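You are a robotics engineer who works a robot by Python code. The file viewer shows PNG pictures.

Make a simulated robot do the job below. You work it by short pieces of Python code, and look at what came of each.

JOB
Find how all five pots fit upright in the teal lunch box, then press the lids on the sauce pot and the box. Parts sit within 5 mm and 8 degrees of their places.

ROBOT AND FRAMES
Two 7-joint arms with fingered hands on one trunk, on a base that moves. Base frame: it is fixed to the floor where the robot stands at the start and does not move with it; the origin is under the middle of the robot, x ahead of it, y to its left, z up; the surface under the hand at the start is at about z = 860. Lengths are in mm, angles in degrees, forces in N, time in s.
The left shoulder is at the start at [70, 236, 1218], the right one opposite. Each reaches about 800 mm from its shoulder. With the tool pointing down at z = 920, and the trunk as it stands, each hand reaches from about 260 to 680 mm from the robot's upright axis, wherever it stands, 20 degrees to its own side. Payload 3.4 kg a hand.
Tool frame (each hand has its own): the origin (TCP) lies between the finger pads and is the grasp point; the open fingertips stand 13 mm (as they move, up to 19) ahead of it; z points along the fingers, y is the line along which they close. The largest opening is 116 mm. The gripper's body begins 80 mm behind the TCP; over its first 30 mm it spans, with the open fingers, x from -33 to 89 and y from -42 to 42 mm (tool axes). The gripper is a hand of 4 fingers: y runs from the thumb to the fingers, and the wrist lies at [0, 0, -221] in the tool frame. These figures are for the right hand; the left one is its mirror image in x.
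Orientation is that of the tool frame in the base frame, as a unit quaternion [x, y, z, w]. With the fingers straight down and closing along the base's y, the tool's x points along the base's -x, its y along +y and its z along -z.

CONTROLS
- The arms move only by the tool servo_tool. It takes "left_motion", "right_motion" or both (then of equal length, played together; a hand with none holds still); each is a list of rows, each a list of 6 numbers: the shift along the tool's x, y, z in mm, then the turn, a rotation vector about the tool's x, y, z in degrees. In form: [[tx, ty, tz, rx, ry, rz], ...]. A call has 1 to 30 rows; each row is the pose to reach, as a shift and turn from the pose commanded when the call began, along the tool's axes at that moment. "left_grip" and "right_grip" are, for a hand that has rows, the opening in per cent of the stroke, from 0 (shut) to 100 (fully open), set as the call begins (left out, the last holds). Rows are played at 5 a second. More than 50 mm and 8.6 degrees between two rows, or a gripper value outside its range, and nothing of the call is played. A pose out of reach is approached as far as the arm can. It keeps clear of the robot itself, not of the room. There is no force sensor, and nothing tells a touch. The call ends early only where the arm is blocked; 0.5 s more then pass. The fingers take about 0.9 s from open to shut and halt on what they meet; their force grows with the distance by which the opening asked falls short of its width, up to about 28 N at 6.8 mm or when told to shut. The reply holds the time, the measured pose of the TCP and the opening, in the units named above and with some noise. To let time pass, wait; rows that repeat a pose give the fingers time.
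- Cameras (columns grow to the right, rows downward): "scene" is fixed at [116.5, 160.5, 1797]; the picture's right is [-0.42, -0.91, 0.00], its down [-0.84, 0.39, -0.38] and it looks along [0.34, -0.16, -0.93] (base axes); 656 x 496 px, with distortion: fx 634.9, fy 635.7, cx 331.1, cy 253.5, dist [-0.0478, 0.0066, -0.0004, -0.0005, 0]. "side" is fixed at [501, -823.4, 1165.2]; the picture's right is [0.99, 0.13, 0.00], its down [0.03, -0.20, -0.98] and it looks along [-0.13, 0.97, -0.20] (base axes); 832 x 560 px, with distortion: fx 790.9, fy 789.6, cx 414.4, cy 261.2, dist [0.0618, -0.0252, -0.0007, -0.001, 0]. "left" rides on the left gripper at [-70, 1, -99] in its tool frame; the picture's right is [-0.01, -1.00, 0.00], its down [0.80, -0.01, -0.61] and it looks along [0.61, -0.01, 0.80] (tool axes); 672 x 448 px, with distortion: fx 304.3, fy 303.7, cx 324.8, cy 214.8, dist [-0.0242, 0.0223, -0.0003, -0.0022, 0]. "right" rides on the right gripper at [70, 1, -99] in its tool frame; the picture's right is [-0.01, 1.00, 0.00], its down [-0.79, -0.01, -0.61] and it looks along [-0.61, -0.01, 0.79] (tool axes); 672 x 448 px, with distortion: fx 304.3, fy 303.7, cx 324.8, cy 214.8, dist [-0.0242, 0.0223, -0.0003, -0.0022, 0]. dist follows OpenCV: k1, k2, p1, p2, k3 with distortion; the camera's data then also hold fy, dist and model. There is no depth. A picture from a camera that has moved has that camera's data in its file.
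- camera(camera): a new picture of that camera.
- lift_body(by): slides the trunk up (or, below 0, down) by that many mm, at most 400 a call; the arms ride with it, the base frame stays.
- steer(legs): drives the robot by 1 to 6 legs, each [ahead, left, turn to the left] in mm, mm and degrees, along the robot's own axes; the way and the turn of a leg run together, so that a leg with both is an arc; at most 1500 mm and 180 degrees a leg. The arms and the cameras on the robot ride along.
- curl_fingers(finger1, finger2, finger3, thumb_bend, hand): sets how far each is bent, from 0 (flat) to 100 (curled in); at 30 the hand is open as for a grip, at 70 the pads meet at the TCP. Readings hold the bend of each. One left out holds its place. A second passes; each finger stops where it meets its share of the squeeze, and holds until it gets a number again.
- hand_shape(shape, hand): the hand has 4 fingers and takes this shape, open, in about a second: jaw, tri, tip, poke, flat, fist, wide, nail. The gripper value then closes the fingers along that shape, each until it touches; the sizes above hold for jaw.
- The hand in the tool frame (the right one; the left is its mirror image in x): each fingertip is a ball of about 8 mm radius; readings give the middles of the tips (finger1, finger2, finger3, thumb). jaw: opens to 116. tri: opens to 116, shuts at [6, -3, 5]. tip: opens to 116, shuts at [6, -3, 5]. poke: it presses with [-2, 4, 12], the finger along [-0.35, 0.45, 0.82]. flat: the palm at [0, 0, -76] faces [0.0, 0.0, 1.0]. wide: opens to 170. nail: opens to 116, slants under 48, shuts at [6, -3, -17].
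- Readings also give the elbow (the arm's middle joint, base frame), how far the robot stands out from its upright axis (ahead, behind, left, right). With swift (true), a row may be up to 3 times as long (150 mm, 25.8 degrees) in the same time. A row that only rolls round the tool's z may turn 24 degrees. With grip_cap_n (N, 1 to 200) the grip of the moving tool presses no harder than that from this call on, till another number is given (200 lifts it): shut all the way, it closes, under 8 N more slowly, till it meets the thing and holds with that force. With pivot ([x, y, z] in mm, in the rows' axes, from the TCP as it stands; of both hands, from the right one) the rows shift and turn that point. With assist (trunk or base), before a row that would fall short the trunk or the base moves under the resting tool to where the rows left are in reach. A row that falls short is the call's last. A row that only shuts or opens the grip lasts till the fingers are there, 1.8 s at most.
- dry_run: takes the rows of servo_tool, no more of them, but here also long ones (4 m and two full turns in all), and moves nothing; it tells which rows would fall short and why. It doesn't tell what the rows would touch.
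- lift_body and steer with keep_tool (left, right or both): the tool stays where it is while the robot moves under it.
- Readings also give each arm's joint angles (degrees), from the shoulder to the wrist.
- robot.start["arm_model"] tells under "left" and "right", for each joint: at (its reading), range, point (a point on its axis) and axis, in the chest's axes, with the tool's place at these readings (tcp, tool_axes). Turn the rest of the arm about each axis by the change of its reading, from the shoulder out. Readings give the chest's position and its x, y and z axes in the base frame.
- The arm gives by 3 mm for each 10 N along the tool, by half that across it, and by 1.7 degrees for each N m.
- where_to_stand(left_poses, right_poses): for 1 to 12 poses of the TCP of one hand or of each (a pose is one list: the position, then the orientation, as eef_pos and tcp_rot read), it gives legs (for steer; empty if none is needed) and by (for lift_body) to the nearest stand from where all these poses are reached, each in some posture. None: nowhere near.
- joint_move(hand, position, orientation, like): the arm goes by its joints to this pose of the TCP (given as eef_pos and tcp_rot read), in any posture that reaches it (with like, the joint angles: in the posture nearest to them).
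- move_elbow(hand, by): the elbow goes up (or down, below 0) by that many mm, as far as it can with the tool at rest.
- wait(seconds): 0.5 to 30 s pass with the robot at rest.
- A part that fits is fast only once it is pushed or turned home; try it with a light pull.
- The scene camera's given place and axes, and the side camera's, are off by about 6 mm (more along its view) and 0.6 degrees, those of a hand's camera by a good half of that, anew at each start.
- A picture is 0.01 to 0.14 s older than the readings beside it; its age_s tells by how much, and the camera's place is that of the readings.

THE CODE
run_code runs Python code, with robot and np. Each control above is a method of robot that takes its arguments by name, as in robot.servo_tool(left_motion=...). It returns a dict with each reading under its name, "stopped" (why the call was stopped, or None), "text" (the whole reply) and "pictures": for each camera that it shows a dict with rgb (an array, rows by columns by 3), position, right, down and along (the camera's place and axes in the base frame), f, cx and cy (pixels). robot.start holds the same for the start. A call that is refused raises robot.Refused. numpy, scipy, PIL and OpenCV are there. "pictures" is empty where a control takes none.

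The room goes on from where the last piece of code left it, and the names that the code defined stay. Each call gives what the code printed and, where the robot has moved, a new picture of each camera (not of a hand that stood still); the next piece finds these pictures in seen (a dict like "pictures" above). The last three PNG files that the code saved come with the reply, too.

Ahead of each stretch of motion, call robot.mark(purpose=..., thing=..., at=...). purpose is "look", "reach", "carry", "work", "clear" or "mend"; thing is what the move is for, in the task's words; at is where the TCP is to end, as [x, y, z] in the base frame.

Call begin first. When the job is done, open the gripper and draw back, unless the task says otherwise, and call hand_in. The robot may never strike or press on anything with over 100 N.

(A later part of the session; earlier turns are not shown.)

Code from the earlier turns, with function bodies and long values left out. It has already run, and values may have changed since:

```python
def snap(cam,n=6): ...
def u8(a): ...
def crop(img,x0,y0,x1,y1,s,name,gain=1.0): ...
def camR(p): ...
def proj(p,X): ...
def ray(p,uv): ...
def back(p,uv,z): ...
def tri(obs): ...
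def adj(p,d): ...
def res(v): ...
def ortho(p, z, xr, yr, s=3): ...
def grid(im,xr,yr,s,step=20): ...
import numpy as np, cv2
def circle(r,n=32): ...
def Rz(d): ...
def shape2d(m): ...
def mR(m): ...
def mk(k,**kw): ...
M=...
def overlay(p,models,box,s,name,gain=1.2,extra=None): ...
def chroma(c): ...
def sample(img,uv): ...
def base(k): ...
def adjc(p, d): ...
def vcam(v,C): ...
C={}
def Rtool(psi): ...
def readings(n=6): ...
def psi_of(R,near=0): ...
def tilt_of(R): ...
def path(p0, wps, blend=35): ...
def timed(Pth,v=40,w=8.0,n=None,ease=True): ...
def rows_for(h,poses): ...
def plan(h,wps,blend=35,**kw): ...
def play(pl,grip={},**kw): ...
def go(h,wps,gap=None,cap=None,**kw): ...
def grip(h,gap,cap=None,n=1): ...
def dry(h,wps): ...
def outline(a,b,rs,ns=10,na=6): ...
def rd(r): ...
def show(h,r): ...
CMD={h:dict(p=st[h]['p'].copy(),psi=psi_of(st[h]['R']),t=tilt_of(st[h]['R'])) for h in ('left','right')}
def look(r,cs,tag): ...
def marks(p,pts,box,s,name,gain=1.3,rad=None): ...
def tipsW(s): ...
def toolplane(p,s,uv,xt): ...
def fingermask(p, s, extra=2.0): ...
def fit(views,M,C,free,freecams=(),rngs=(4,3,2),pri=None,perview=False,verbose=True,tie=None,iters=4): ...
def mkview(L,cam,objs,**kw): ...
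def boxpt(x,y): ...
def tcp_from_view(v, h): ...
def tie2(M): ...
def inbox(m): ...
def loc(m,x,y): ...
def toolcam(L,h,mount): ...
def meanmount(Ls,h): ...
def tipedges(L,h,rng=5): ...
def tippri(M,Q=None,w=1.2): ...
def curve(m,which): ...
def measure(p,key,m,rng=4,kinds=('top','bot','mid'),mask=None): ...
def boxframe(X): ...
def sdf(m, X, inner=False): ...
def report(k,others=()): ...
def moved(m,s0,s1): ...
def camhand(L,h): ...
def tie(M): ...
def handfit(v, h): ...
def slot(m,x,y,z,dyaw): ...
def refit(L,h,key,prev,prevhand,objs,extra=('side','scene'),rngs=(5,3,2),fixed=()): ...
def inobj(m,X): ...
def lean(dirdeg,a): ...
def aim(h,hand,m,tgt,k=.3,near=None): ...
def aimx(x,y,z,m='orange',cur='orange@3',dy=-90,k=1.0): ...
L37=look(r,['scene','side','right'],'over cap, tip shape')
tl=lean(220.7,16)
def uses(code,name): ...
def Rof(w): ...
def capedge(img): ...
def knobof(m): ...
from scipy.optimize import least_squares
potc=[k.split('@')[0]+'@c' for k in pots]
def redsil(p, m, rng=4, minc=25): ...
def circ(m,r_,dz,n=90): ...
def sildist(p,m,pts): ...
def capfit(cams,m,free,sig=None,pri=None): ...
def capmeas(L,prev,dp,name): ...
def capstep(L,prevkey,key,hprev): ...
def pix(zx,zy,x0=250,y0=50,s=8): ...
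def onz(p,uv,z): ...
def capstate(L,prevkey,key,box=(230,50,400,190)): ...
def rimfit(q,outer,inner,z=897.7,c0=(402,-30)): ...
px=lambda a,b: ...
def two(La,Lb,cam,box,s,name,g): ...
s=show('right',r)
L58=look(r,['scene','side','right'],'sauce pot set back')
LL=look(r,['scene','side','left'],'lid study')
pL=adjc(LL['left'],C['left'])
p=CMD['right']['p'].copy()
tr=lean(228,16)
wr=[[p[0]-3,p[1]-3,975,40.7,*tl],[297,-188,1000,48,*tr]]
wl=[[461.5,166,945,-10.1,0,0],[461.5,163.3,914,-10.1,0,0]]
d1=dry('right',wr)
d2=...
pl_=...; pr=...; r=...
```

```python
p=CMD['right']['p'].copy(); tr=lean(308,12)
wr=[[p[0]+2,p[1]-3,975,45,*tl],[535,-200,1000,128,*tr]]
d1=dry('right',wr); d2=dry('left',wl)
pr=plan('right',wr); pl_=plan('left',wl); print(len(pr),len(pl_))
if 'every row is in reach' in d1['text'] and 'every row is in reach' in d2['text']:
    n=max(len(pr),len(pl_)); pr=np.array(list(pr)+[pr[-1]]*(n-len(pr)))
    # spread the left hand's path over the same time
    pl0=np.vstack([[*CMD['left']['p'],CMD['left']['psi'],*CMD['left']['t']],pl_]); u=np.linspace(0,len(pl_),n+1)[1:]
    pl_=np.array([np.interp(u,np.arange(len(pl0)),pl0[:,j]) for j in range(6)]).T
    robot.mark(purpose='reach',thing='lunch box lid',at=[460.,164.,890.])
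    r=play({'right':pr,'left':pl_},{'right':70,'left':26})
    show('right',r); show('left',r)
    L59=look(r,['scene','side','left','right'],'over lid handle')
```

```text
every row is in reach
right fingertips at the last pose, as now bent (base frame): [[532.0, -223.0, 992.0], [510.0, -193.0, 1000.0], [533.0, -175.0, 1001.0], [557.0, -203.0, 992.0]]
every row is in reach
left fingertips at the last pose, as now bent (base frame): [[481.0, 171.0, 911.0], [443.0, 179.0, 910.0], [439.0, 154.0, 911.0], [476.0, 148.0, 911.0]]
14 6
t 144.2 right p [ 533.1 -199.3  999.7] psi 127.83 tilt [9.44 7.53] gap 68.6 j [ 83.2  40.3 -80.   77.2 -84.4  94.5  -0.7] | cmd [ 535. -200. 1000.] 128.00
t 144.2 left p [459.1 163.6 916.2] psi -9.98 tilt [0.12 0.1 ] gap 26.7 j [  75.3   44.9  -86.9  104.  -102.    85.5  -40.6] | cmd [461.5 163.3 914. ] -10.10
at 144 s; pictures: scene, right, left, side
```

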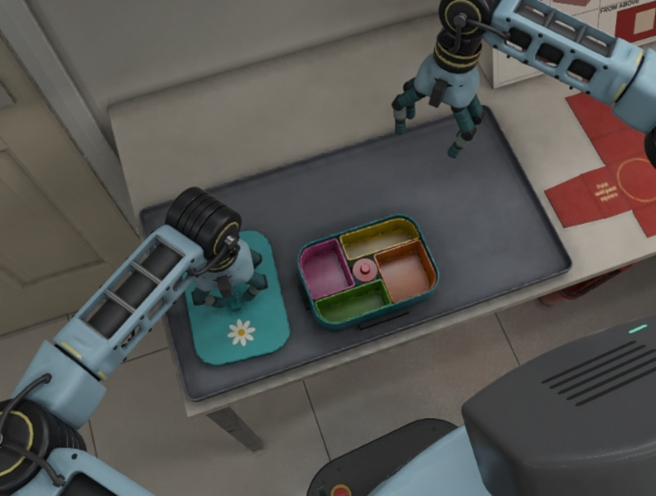

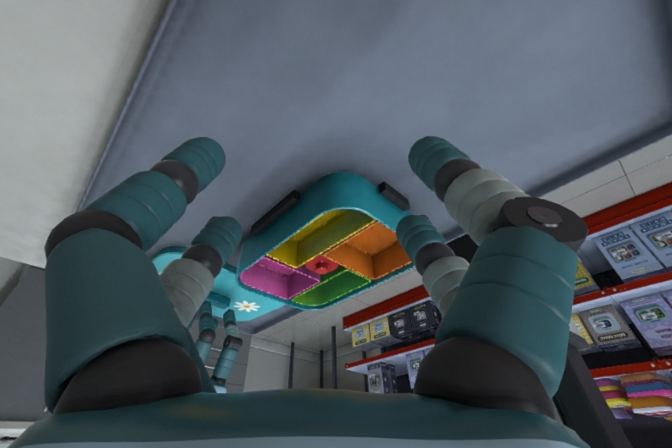

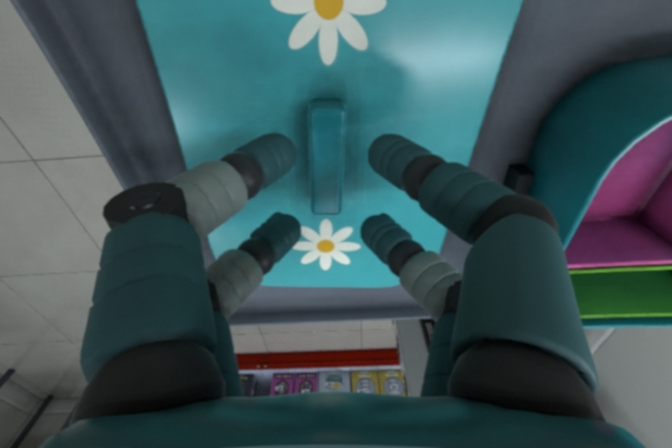

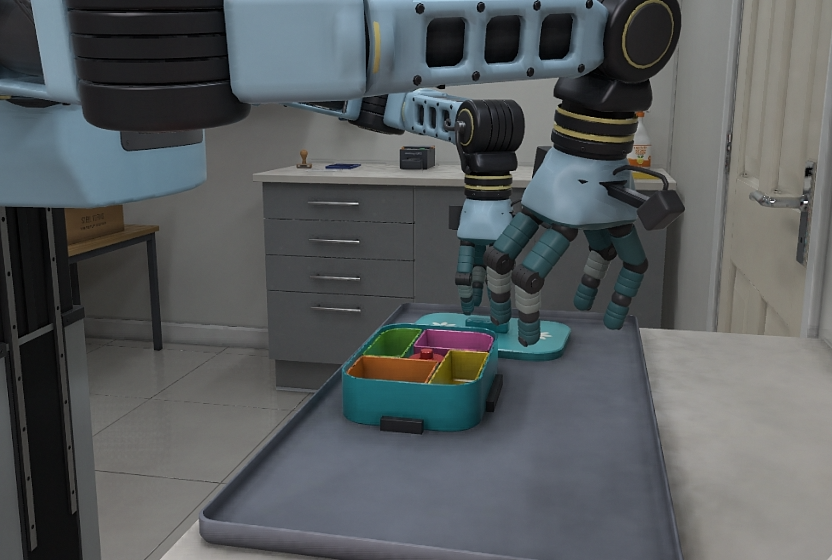

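```python
for k in potc: M[k.split('@')[0]+'@e']=dict(M[k])
pote=[k.split('@')[0]+'@e' for k in potc]
M['box@e']=dict(M['box'])
vv=[mkview(L59,c,pote+['box@e']) for c in ('scene','side','right')]+[mkview(L58,'right',pote+['box@e']),mkview(L59,'left',['box@e','pink@e','green@e','lid'])]
fr={k:['x','y','z','yaw'] for k in pote}; fr['box@e']=['x','y','yaw']
fit(vv,M,C,fr,perview=True,rngs=(4,3,2))
print('box',inbox(M['box@e']))
nom={'green@e':(-40.45,-42.9),'pink@e':(-60.5,22.85),'orange@e':(55.6,-22.75),'yellow@e':(35.4,42.8)}
for k in pote: print(k,inbox(M[k]),inbox(M[k])[:2]-nom[k])
m,PT=capfit([vcam(a,C) for a in vv[:3]],dict(M['cap@16'],tx=0.,ty=0.),['x','y']); print(inbox(m))
overlay(vcam(vv[0],C),[dict(M[k],h=.01,tp=0) for k in pote]+[dict(m,h=.01)],(290,205,450,340),7,'b.png',1.4)
# the lid
vl=[mkview(L59,'left',['lid','box@e']),mkview(LL,'left',['lid','box@e']),mkview(LL,'scene',['lid']),mkview(LL,'side',['lid']),mkview(L37,'side',['lid'])]
M['lid0']=dict(M['lid'])
fit(vl,M,C,{'lid':['x','y','z','yaw','a','b','R']},perview=True,rngs=(4,3,2))
hl=handfit(vl[0],'left'); print(hl['p'],psi_of(hl['R'],-10),tilt_of(hl['R']))
def handle(m,a=55.,b=13.,h=13.):
    n=mR(m)[:,2]; return dict(m,a=a,b=b,R=1.,h=h,x=m['x']+h*n[0],y=m['y']+h*n[1],z=m['z']+h*n[2])
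overlay(vcam(vl[0],C),[M['lid'],handle(M['lid'])],(130,0,540,320),3,'a.png',1.2)
```

```text
green@e x=363.79(0.14) y=5.49(0.19) z=905.53(0.14) yaw=85.54(0.16)
pink@e x=431.18(0.16) y=21.83(0.21) z=905.67(0.13) yaw=-4.40(0.33)
orange@e x=376.47(0.16) y=-90.40(0.18) z=905.68(0.15) yaw=-184.52(0.28)
yellow@e x=443.57(0.19) y=-76.99(0.19) z=905.68(0.16) yaw=-95.56(0.22)
box@e x=404.27(0.12) y=-38.15(0.21) yaw=-94.42(0.13)
 view 0 scene 285 med 0.22 
 view 1 side 206 med 0.19 
 view 2 right 192 med 0.14 [-0.42 -0.94 -0.03  0.09 -0.06  0.  ]
 view 3 right 160 med 0.16 [-0.52  0.36  0.18  0.03  0.06  0.07]
 view 4 left 72 med 0.14 [ 0.42  0.68 -0.67 -0.02  0.01 -0.04]
box [ 0.18 -0.11  0.   -0.14]
green@e [-40.32 -43.74  -4.96  -0.18] [ 0.13 -0.84]
pink@e [-61.64  22.25  -4.82  -0.12] [-1.14 -0.6 ]
orange@e [ 54.36 -23.93  -4.81  -0.24] [-1.24 -1.18]
yellow@e [35.98 41.98 -4.81 -1.27] [ 0.58 -0.82]
{'x': np.float64(404.92), 'y': np.float64(-33.71)} [(57, 0.37), (41, 0.12), (56, 0.09)]
[-4.29  0.21 -9.96  4.35]
lid x=460.22(0.21) y=164.14(0.18) z=875.36(0.17) yaw=-10.19(0.15) a=202.43(0.51) b=144.05(0.32) R=36.26(1.13)
 view 0 left 50 med 0.10 [ 0.4   0.67 -0.56 -0.01  0.03  0.03]
 view 1 left 59 med 0.12 [ 0.39  0.49 -0.42 -0.04  0.06 -0.  ]
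 view 2 scene 93 med 0.14 
 view 3 side 35 med 0.10 
 view 4 side 49 med 0.10 
[457.81 163.13 915.54] -9.9247495613011 [ 0.13 -0.02]
at 144 s; pictures: b.png, a.png
```

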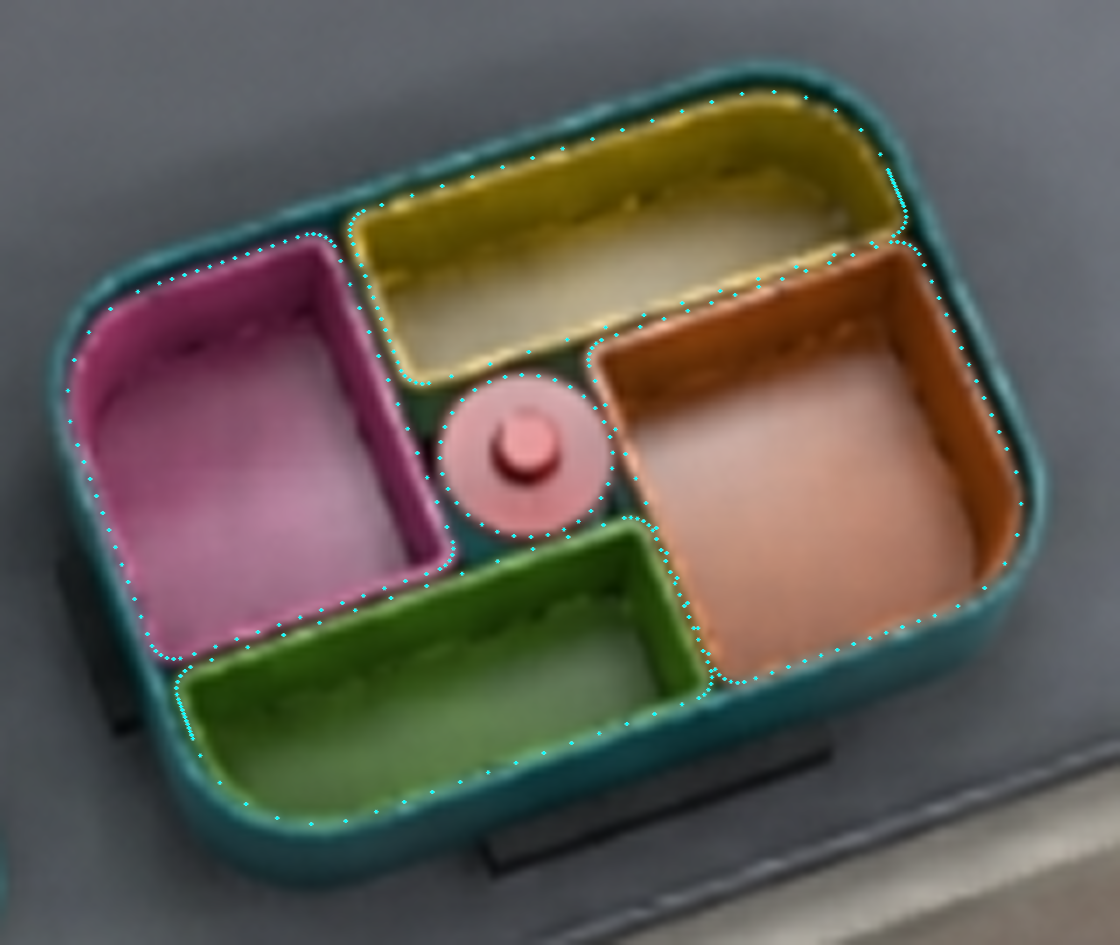

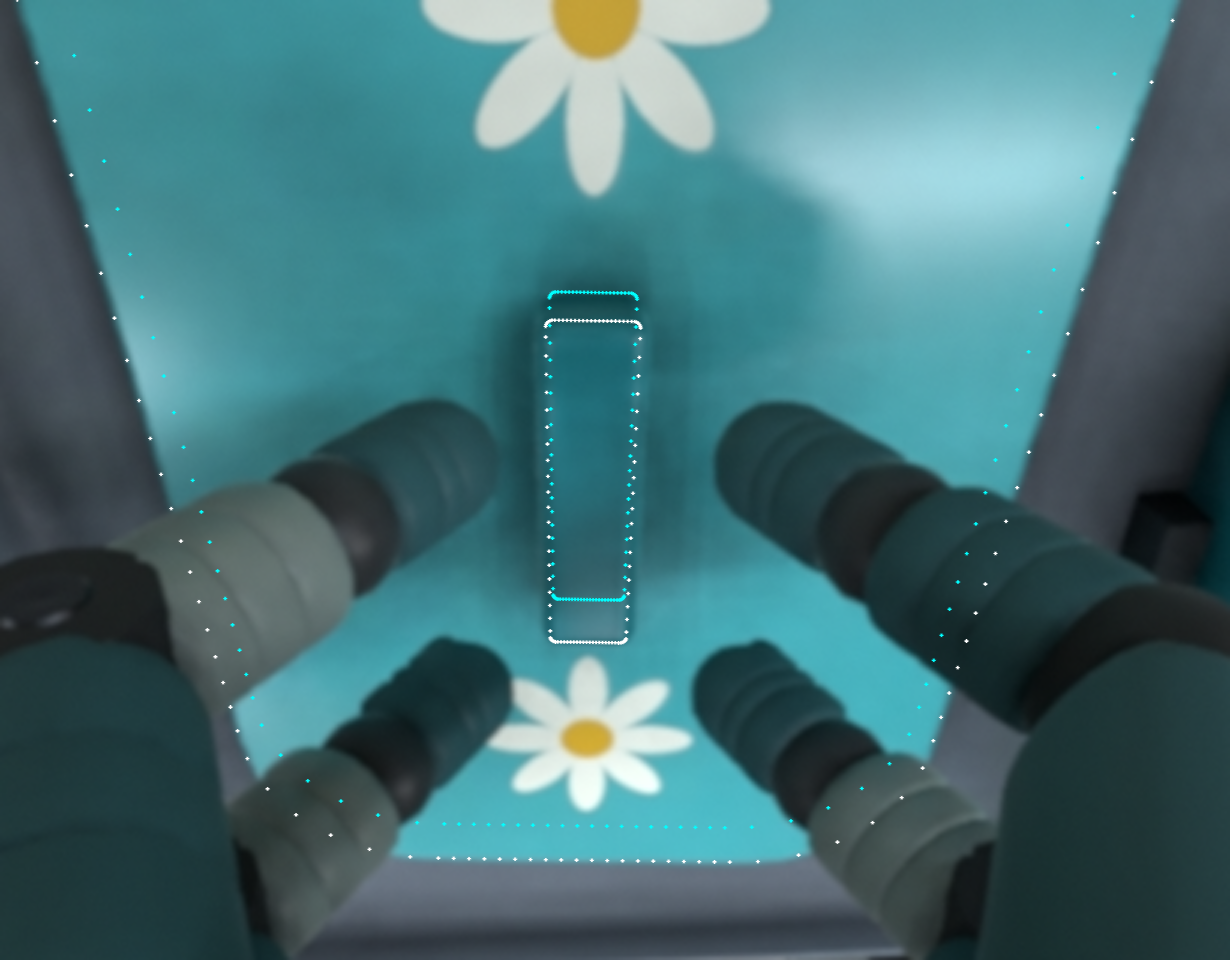

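```python
M['box']=dict(M['box@e'])
p=CMD['left']['p'].copy(); b=p+[2.2,1.0,0]
r=go('left',[[b[0],b[1],905,-10.3,0,0],[b[0],b[1],887.5,-10.3,0,0]],v=8,blend=4)
s=show('left',r); print(tipsW(s))
r=grip('left',0,cap=200,n=3)
s=show('left',r); print(s['tips'])
L60=look(r,['side','left'],'handle gripped')
robot.mark(purpose='carry',thing='lunch box lid',at=[404.3,-38.2,929.])
r=go('left',[[b[0],b[1],902,-10.3,0,0]],v=5)
s=show('left',r); print(s['tips'])
L61=look(r,['scene','side','left','right'],'lid lifted')
M['lid@1']=dict(M['lid'],z=M['lid']['z']+12,tx=0.,ty=0.)
v=[mkview(L61,'left',['lid@1','box']),mkview(L61,'scene',['lid@1']),mkview(L61,'side',['lid@1'])]
fit(v,M,C,{'lid@1':['x','y','z','yaw','tx','ty']},perview=True,rngs=(5,3,2))
hl=handfit(v[0],'left'); print(hl['p'],psi_of(hl['R'],-10),tilt_of(hl['R']))
overlay(vcam(v[0],C),[M['lid@1'],handle(M['lid@1'],b=14.5)],(100,0,570,340),2.6,'a.png',1.2)
overlay(vcam(v[2],C),[M['lid@1']],(400,270,590,370),6,'c.png',1.3)
```

```text
t 145.5 left p [461.2 162.3 889.9] psi -9.98 tilt [0.12 0.1 ] gap 26.9 j [  72.9   43.8  -88.2  101.6 -104.3   82.6  -41.4] | cmd [463.7 164.3 887.5] -10.30
[[483.39 179.42 885.3 ]
 [446.89 186.66 884.58]
 [438.76 145.04 885.8 ]
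 [476.65 138.77 886.42]]
t 146.6 left p [462.2 164.5 890.7] psi -9.98 tilt [0.47 0.07] gap 14.6 j [  73.1   43.6  -88.3  101.4 -104.3   83.1  -41.5] | cmd [463.7 164.3 887.5] -10.30
[[-19.4  15.4   5.2]
 [ 19.2  17.6   6.5]
 [ 18.9 -16.4   4.7]
 [-18.5 -16.1   4.5]]
t 148.1 left p [462.  162.6 902.6] psi -9.98 tilt [ 0.11 -0.01] gap 13.6 j [  74.    44.2  -87.4  102.6 -103.2   84.2  -41.1] | cmd [463.7 164.3 902. ] -10.30
[[-19.2  13.    4.2]
 [ 19.3  11.7   5. ]
 [ 18.2 -13.9   4.4]
 [-18.6 -12.6   2.6]]
lid@1 x=460.02(0.34) y=161.51(0.22) z=888.70(0.23) yaw=-8.84(0.20) tx=-1.21(0.22) ty=-0.56(0.16)
 view 0 left 47 med 0.08 [ 0.16  1.13 -0.38 -0.08 -0.01 -0.03]
 view 1 scene 70 med 0.17 
 view 2 side 58 med 0.12 
[461.15 162.59 903.04] -9.981125351650872 [ 0.12 -0.06]
at 148 s; pictures: scene, left, side, a.png, c.png
```

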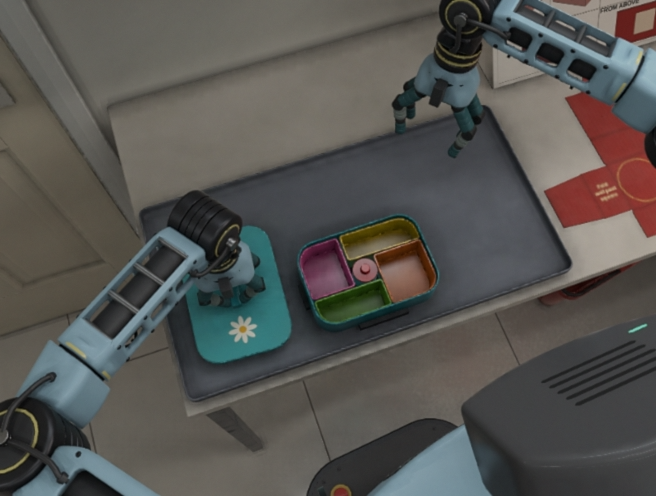

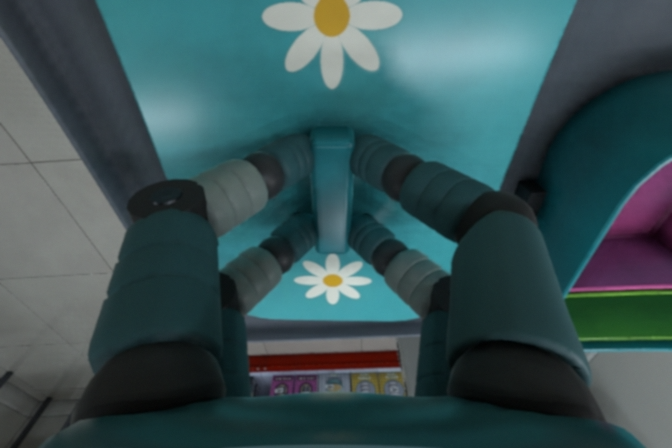

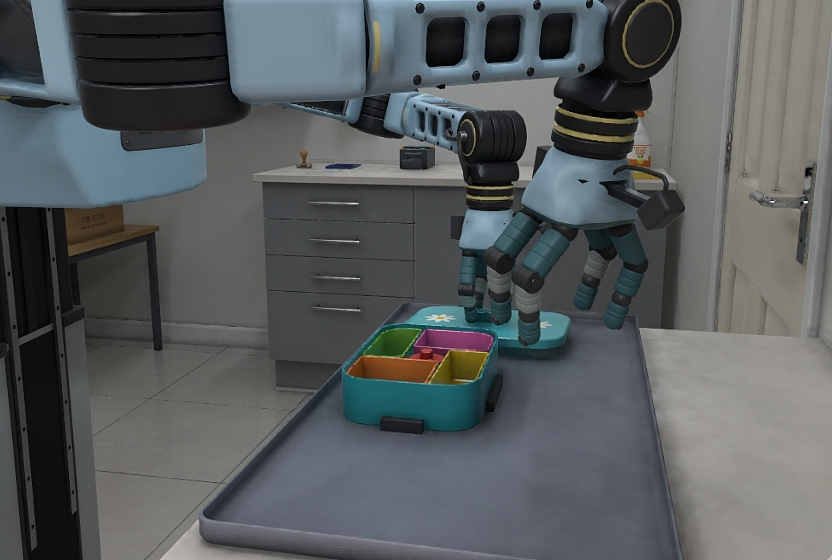

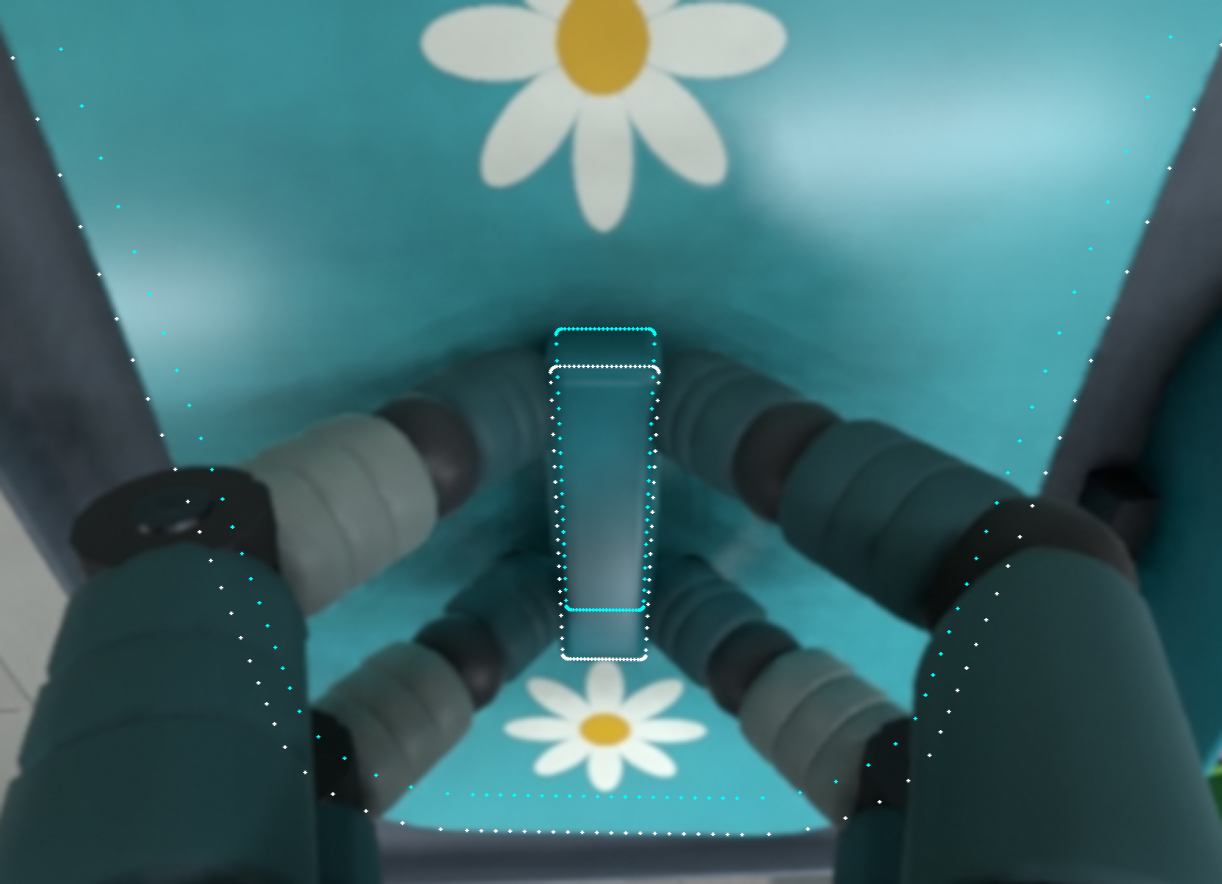

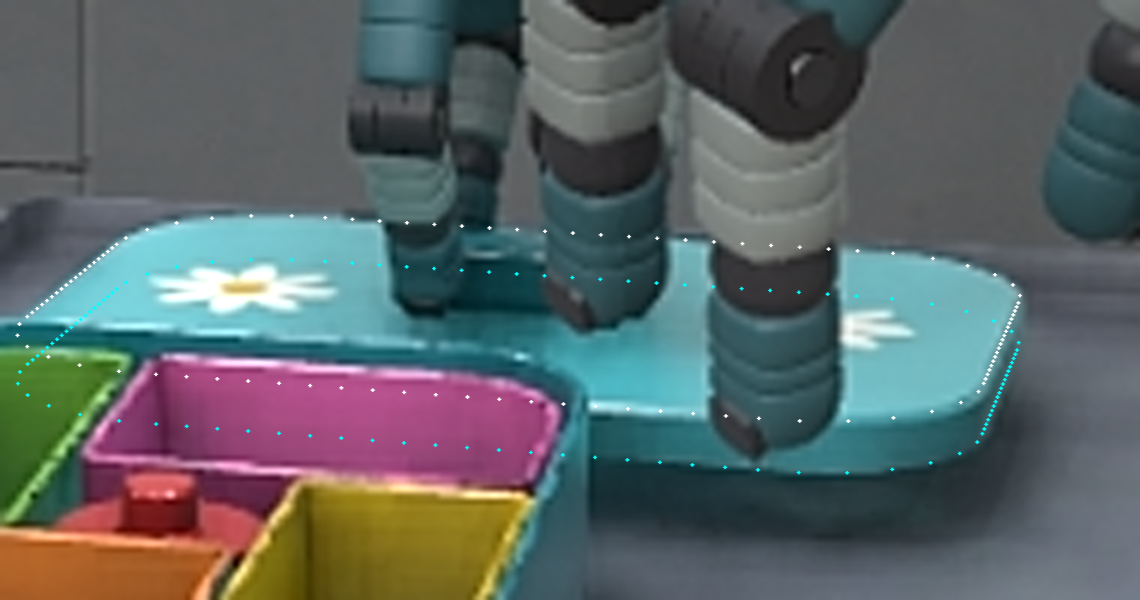

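```python
def lidtgt(z,dx=0,dy=0,dyaw=0): return dict(M['lid'],x=M['box']['x']+dx,y=M['box']['y']+dy,z=z,yaw=M['box']['yaw']+dyaw,tx=0.,ty=0.)
w=aim('left',hl,M['lid@1'],lidtgt(931),k=0.5,near=-95); print(np.round(w,2))
p=CMD['left']['p'].copy()
wps=[[p[0]-1,p[1]-2,958,-12,0,0],[w[0]+3,w[1]+10,958,w[3]+2,w[4],w[5]],w]
d=dry('left',wps+[[w[0],w[1],w[2]-35,*w[3:]]])
if 'every row is in reach' in d['text']:
    r=go('left',wps,v=22,blend=20)
    s=show('left',r); print(s['tips'])
    L62=look(r,['scene','side','left','right'],'lid over box')
    hn=camhand(L62,'left'); M['lid@2']=moved(M['lid@1'],camhand(L61,'left'),hn); print(inbox(M['lid@2']))
```

```text
[406.42 -38.5  944.83 -95.56   0.6   -1.28]
every row is in reach
left fingertips at the last pose, as now bent (base frame): [[416.0, -59.0, 907.0], [419.0, -21.0, 906.0], [394.0, -19.0, 907.0], [390.0, -57.0, 907.0]]
t 152.3 left p [404.5 -38.6 946.6] psi -95.42 tilt [ 0.6 -1. ] gap 13.6 j [  81.    11.1  -90.    95.7 -100.2   89.5 -100.8] | cmd [406.42 -38.5  944.83] -95.56
[[-19.2  13.    4.2]
 [ 19.3  11.7   5. ]
 [ 18.2 -13.9   4.4]
 [-18.6 -12.6   2.6]]
[-2.76 -1.33 23.6   0.1 ]
at 152 s; pictures: scene, left, side
```

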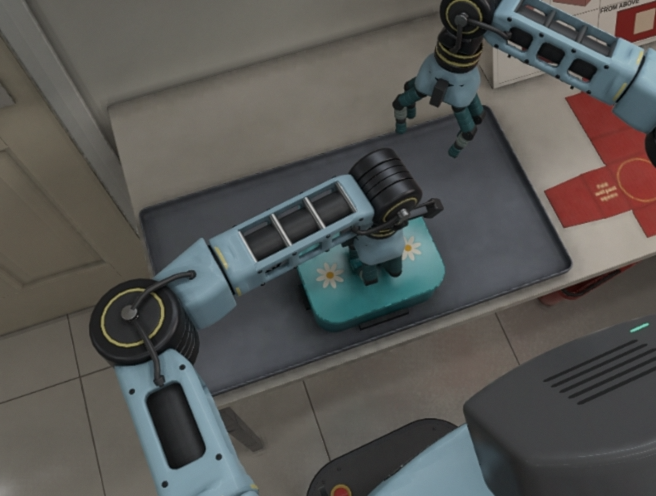

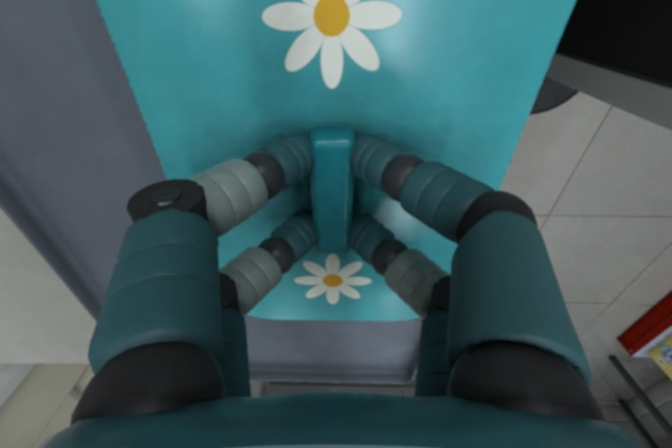

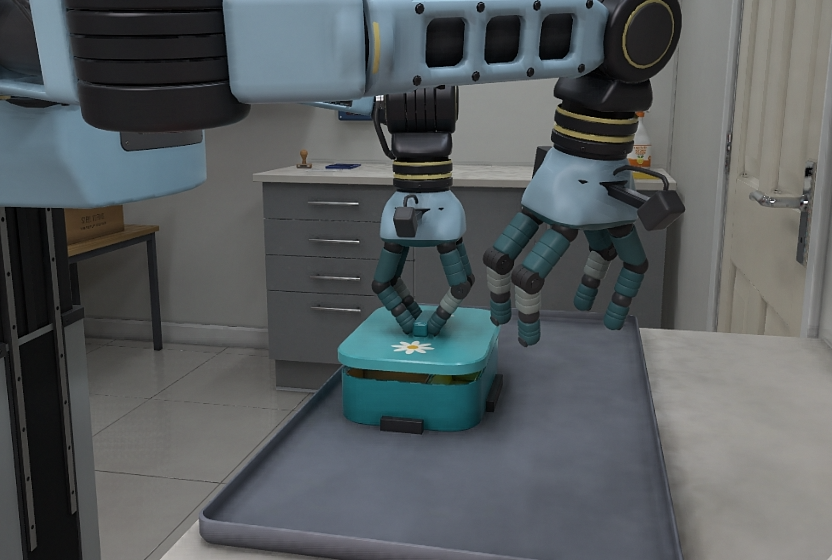

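```python
M['lid@2']=moved(M['lid@1'],hl,dict(R=L62['r']['left']['R'],p=L62['r']['left']['p']))
print(inbox(M['lid@2']))
v=[mkview(L62,'left',['lid@2']),mkview(L62,'scene',['lid@2','box']),mkview(L62,'side',['lid@2','box']),mkview(L62,'right',['lid@2','box'])]
fit(v,M,C,{'lid@2':['x','y','z','yaw','tx','ty']},perview=True,rngs=(4,3,2))
print(inbox(M['lid@2']))
hl=handfit(v[0],'left'); print(hl['p'],psi_of(hl['R'],-95),tilt_of(hl['R']))
overlay(vcam(v[3],C),[M['lid@2'],M['box']],(215,160,435,330),5,'a.png',1.5)
overlay(vcam(v[1],C),[M['lid@2'],M['box']],(285,205,455,340),7,'b.png',1.4)
overlay(vcam(v[2],C),[M['lid@2'],M['box']],(325,295,515,440),6,'c.png',1.4)
```

```text
[-0.69 -0.77 21.76  0.14]
lid@2 x=404.47(0.27) y=-39.70(0.26) z=932.79(0.18) yaw=-94.33(0.21) tx=0.16(0.10) ty=0.09(0.18)
 view 0 left 40 med 0.15 [-1.37 -1.14 -0.48  0.12 -0.07 -0.03]
 view 1 scene 118 med 0.53 
 view 2 side 124 med 0.17 
 view 3 right 118 med 0.31 [ 0.25 -0.36  0.29  0.08  0.02 -0.04]
[ 1.53  0.31 22.29  0.09]
[405.58 -38.8  946.91] -95.50238728483461 [ 0.21 -1.1 ]
at 152 s; pictures: a.png, b.png, c.png
```

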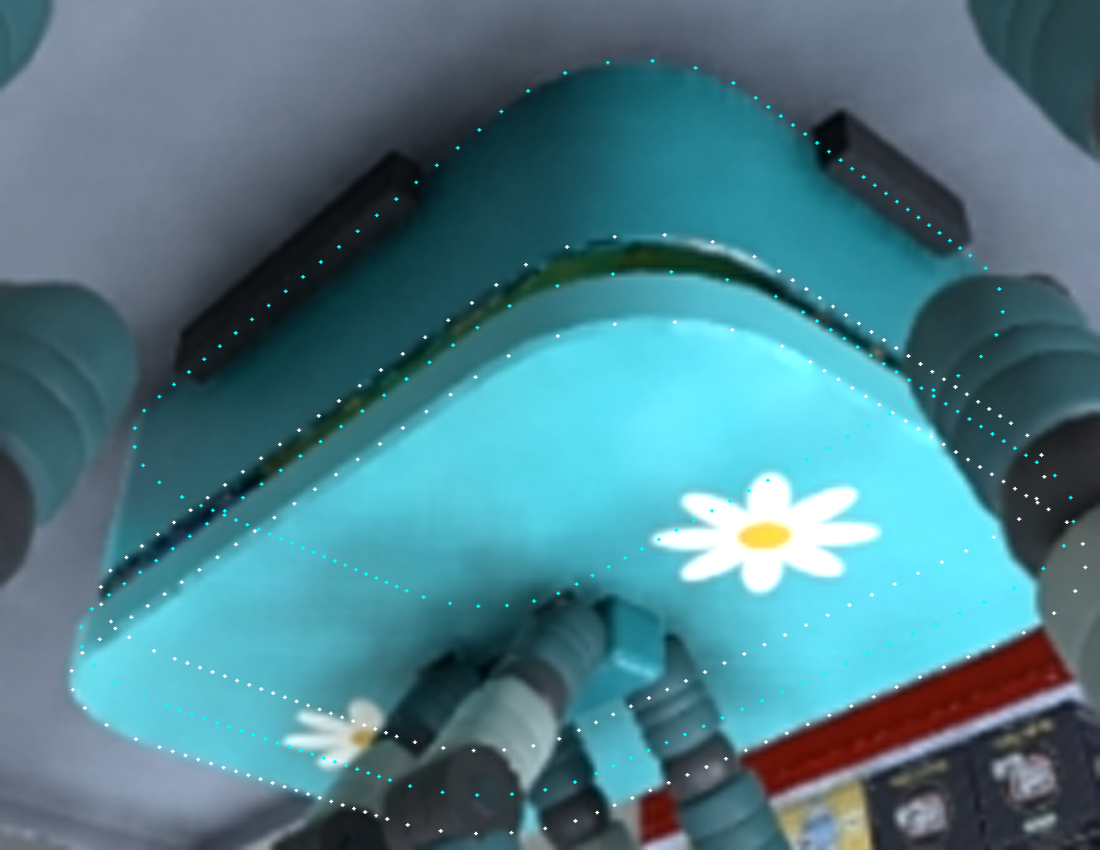

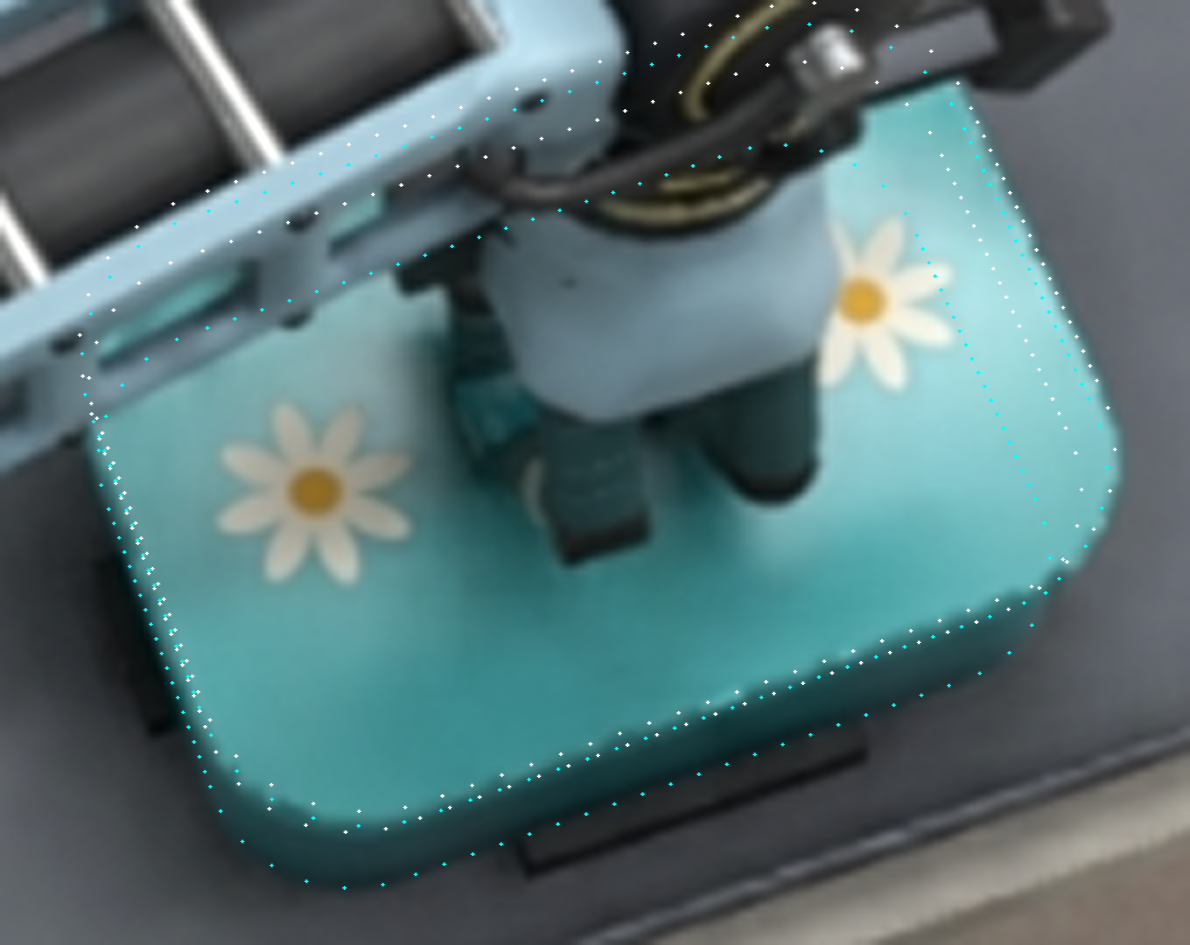

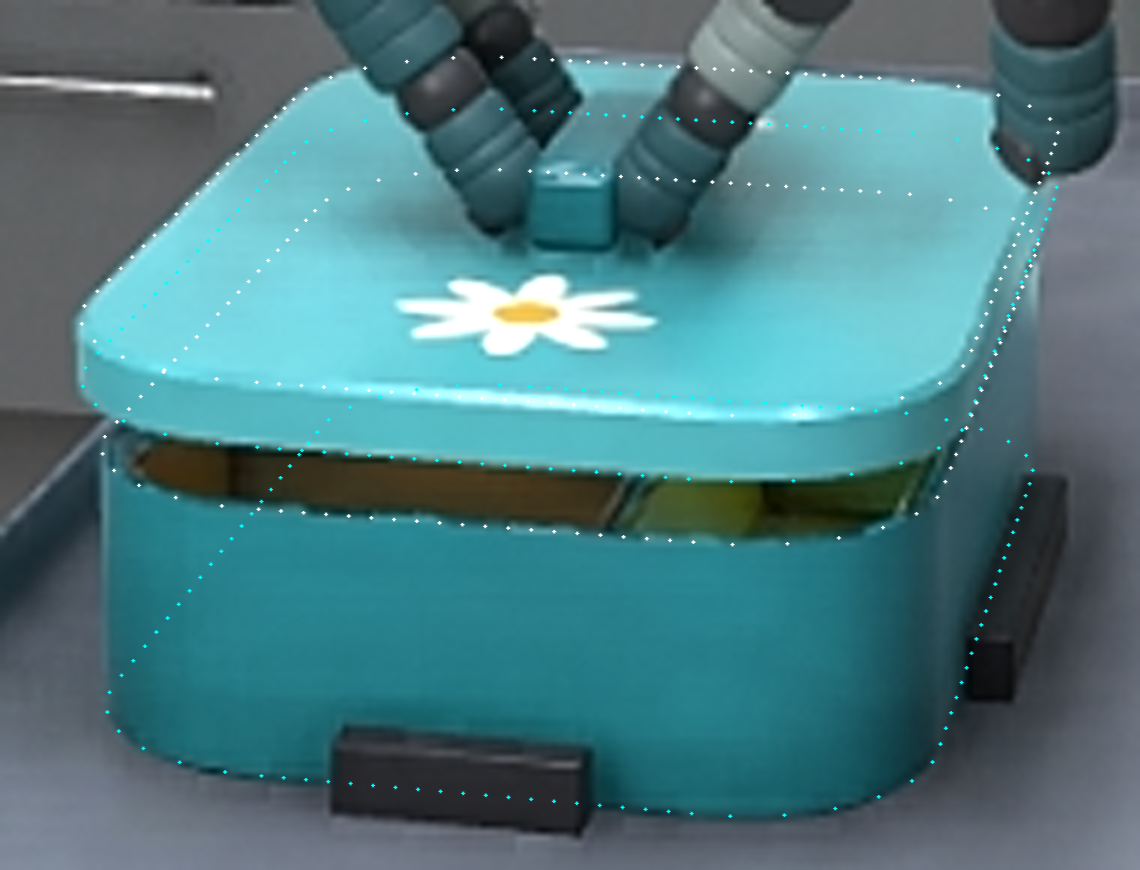

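```python
def dot(p,X,rad=6.0):
    uv=proj(p,X[None])[0]; d=np.linalg.norm(X-p['position']); rp=int(np.ceil((rad+3)*p['f']/d))+2
    x0,y0=int(round(uv[0]))-rp,int(round(uv[1]))-rp
    if x0<0 or y0<0: 
        if x0<0 or uv[1]<12: return None
        y0=0
    a=p['rgb'][y0:int(round(uv[1]))+rp+1,x0:x0+2*rp+1].astype(float)
    yv=(a[...,0]-a[...,2])/(a[...,0]+20); mx=np.percentile(yv,97)
    if mx<.25: return None
    w=np.clip((yv-.25*mx)/(.6*mx),0,1); ys,xs=np.mgrid[y0:y0+a.shape[0],x0:x0+a.shape[1]]
    return np.array([(w*xs).sum(),(w*ys).sum()])/w.sum()
def flow(m,d=60.7): return [np.array([m['x'],m['y'],m['z']])+mR(m)@[s*d,0,0] for s in (1,-1)]
# on the tray
for nm,pp in [('scene',adjc(LL['scene'],C['scene'])),('side',adjc(L37['side'],C['side'])),('left',vcam(vl[0],C))]:
    for X in flow(M['lid']):
        u=dot(pp,X)
        if u is not None:
            Y=onz(pp,u,M['lid']['z'])[0]; print('tray',nm,(mR(M['lid']).T@(Y-[M['lid'][k] for k in 'xyz'])).round(2))
m=M['lid@2']
obs=[]
for i,nm in [(1,'scene'),(2,'side'),(3,'right'),(0,'left')]:
    pp=vcam(v[i],C)
    for j,X in enumerate(flow(m)):
        u=dot(pp,X)
        if u is not None:
            Y=onz(pp,u,m['z'])[0]; print('now',nm,j,(mR(m).T@(Y-[m[k] for k in 'xyz'])).round(2))
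M['lid@t']=dict(m)
v2=[mkview(L62,'left',['lid@t']),mkview(L62,'scene',['lid@t','box']),mkview(L62,'side',['lid@t','box']),mkview(L62,'right',['lid@t','box'])]
fit(v2,M,C,{'lid@t':['x','y','z','yaw','tx','ty','a','b','h']},perview=True,rngs=(3,2,2)); print(inbox(M['lid@t']))
```

```text
tray scene [61.92  0.32  0.  ]
tray scene [-62.24   0.11   0.  ]
tray side [61.39  2.65  0.  ]
tray left [-62.46  -0.18   0.  ]
now scene 0 [61.25 -0.29  0.17]
now scene 1 [-63.43  -0.93  -0.17]
now side 0 [58.72 -0.6   0.16]
now right 0 [59.86 -1.14  0.16]
now left 0 [60.7   0.38  0.17]
now left 1 [-63.43  -0.1   -0.17]
lid@t x=404.35(0.30) y=-37.94(0.33) z=933.08(0.45) yaw=-93.86(0.26) tx=-0.45(0.25) ty=0.53(0.22) a=205.40(0.64) b=141.71(0.75) h=11.84(0.98)
 view 0 left 24 med 0.08 [-0.32 -0.26 -0.01  0.03 -0.01  0.01]
 view 1 scene 133 med 0.31 
 view 2 side 123 med 0.14 
 view 3 right 117 med 0.37 [ 0.35 -0.21  0.16  0.05  0.01 -0.05]
[-0.21  0.06 22.58  0.56]
at 152 s; pictures: none, as the robot has not moved
```

```python
def lidpose(L,m0,verbose=True):
    vv=[mkview(L,'right',['box'])]
    cams=[(adjc(L['scene'],C['scene']),1.),(adjc(L['side'],C['side']),1.),(QR,1.)]
    obs=[]
    for pp,w_ in cams:
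        for j,X in enumerate(flow(m0,62.1)):
            u=dot(pp,X)
            if u is not None and np.linalg.norm(u-proj(pp,X[None])[0])<5: obs.append((pp,j,u))
    ks=['x','y','z','yaw']
    def res(x):
        mm=dict(m0,**dict(zip(ks,x))); F=flow(mm,62.1)
        return np.concatenate([proj(pp,F[j][None])[0]-u for pp,j,u in obs])
    so=least_squares(res,[m0[k] for k in ks],jac=lambda x:np.array([(res(x+d)-res(x-d))/.1 for d in np.eye(4)*.05]).T)
    mm=dict(m0,**dict(zip(ks,so.x)))
    if verbose: print(len(obs),so.fun.round(2),inbox(mm))
    return mm
QR=vcam(v[3],C)
M['lid@2']=lidpose(L62,dict(M['lid@2'],tx=0.,ty=0.))
p=CMD['left']['p'].copy(); t=CMD['left']['t']; psi=CMD['left']['psi']
e=inbox(M['lid@2']); dxy=np.array([M['box']['x']-M['lid@2']['x'],M['box']['y']-M['lid@2']['y']])
r=go('left',[[p[0]+dxy[0],p[1]+dxy[1],p[2]-10.3,psi-e[3],*t]],v=4)
s=show('left',r)
L63=look(r,['scene','side','left','right'],'lid just over rim')
M['lid@3']=dict(M['lid@2'],z=M['lid@2']['z']-10,x=M['box']['x'],y=M['box']['y'])
v=[mkview(L63,'left',['lid@3']),mkview(L63,'scene',['lid@3','box']),mkview(L63,'side',['lid@3','box']),mkview(L63,'right',['lid@3','box'])]
fit(v,M,C,{'lid@3':['x','y','z','yaw','tx','ty']},perview=True,rngs=(3,2,2)); print('edges',inbox(M['lid@3']))
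QR=vcam(v[3],C)
mf=lidpose(L63,M['lid@3'])
overlay(QR,[mf,M['box']],(215,160,435,330),5,'a.png',1.5)
overlay(vcam(v[2],C),[mf,M['box']],(325,295,515,440),6,'c.png',1.4)
```

```text
4 [-0.28 -0.1   0.04 -0.02 -0.07 -0.04  0.12 -0.06] [ 0.17 -0.38 22.98  0.52]
t 153.5 left p [404.5 -38.8 935.6] psi -96.07 tilt [ 0.52 -0.92] gap 13.6 j [  80.2   10.9  -91.    95.2 -101.1   88.5 -101.4] | cmd [406.81 -38.35 934.53] -96.07
lid@3 x=404.43(0.36) y=-39.52(0.37) z=922.31(0.36) yaw=-94.60(0.30) tx=0.12(0.26) ty=0.27(0.24)
 view 0 left 22 med 0.05 [-0.04 -0.47  0.16  0.04 -0.01 -0.01]
 view 1 scene 130 med 0.44 
 view 2 side 111 med 0.19 
 view 3 right 85 med 0.61 [ 0.44 -0.22  0.02  0.07  0.04 -0.01]
edges [ 1.36  0.26 11.82 -0.18]
4 [-0.07 -0.11  0.03 -0.01 -0.23 -0.19 -0.11 -0.23] [ 0.17 -0.87 12.17 -0.22]
at 153 s; pictures: scene, left, side, a.png, c.png
```

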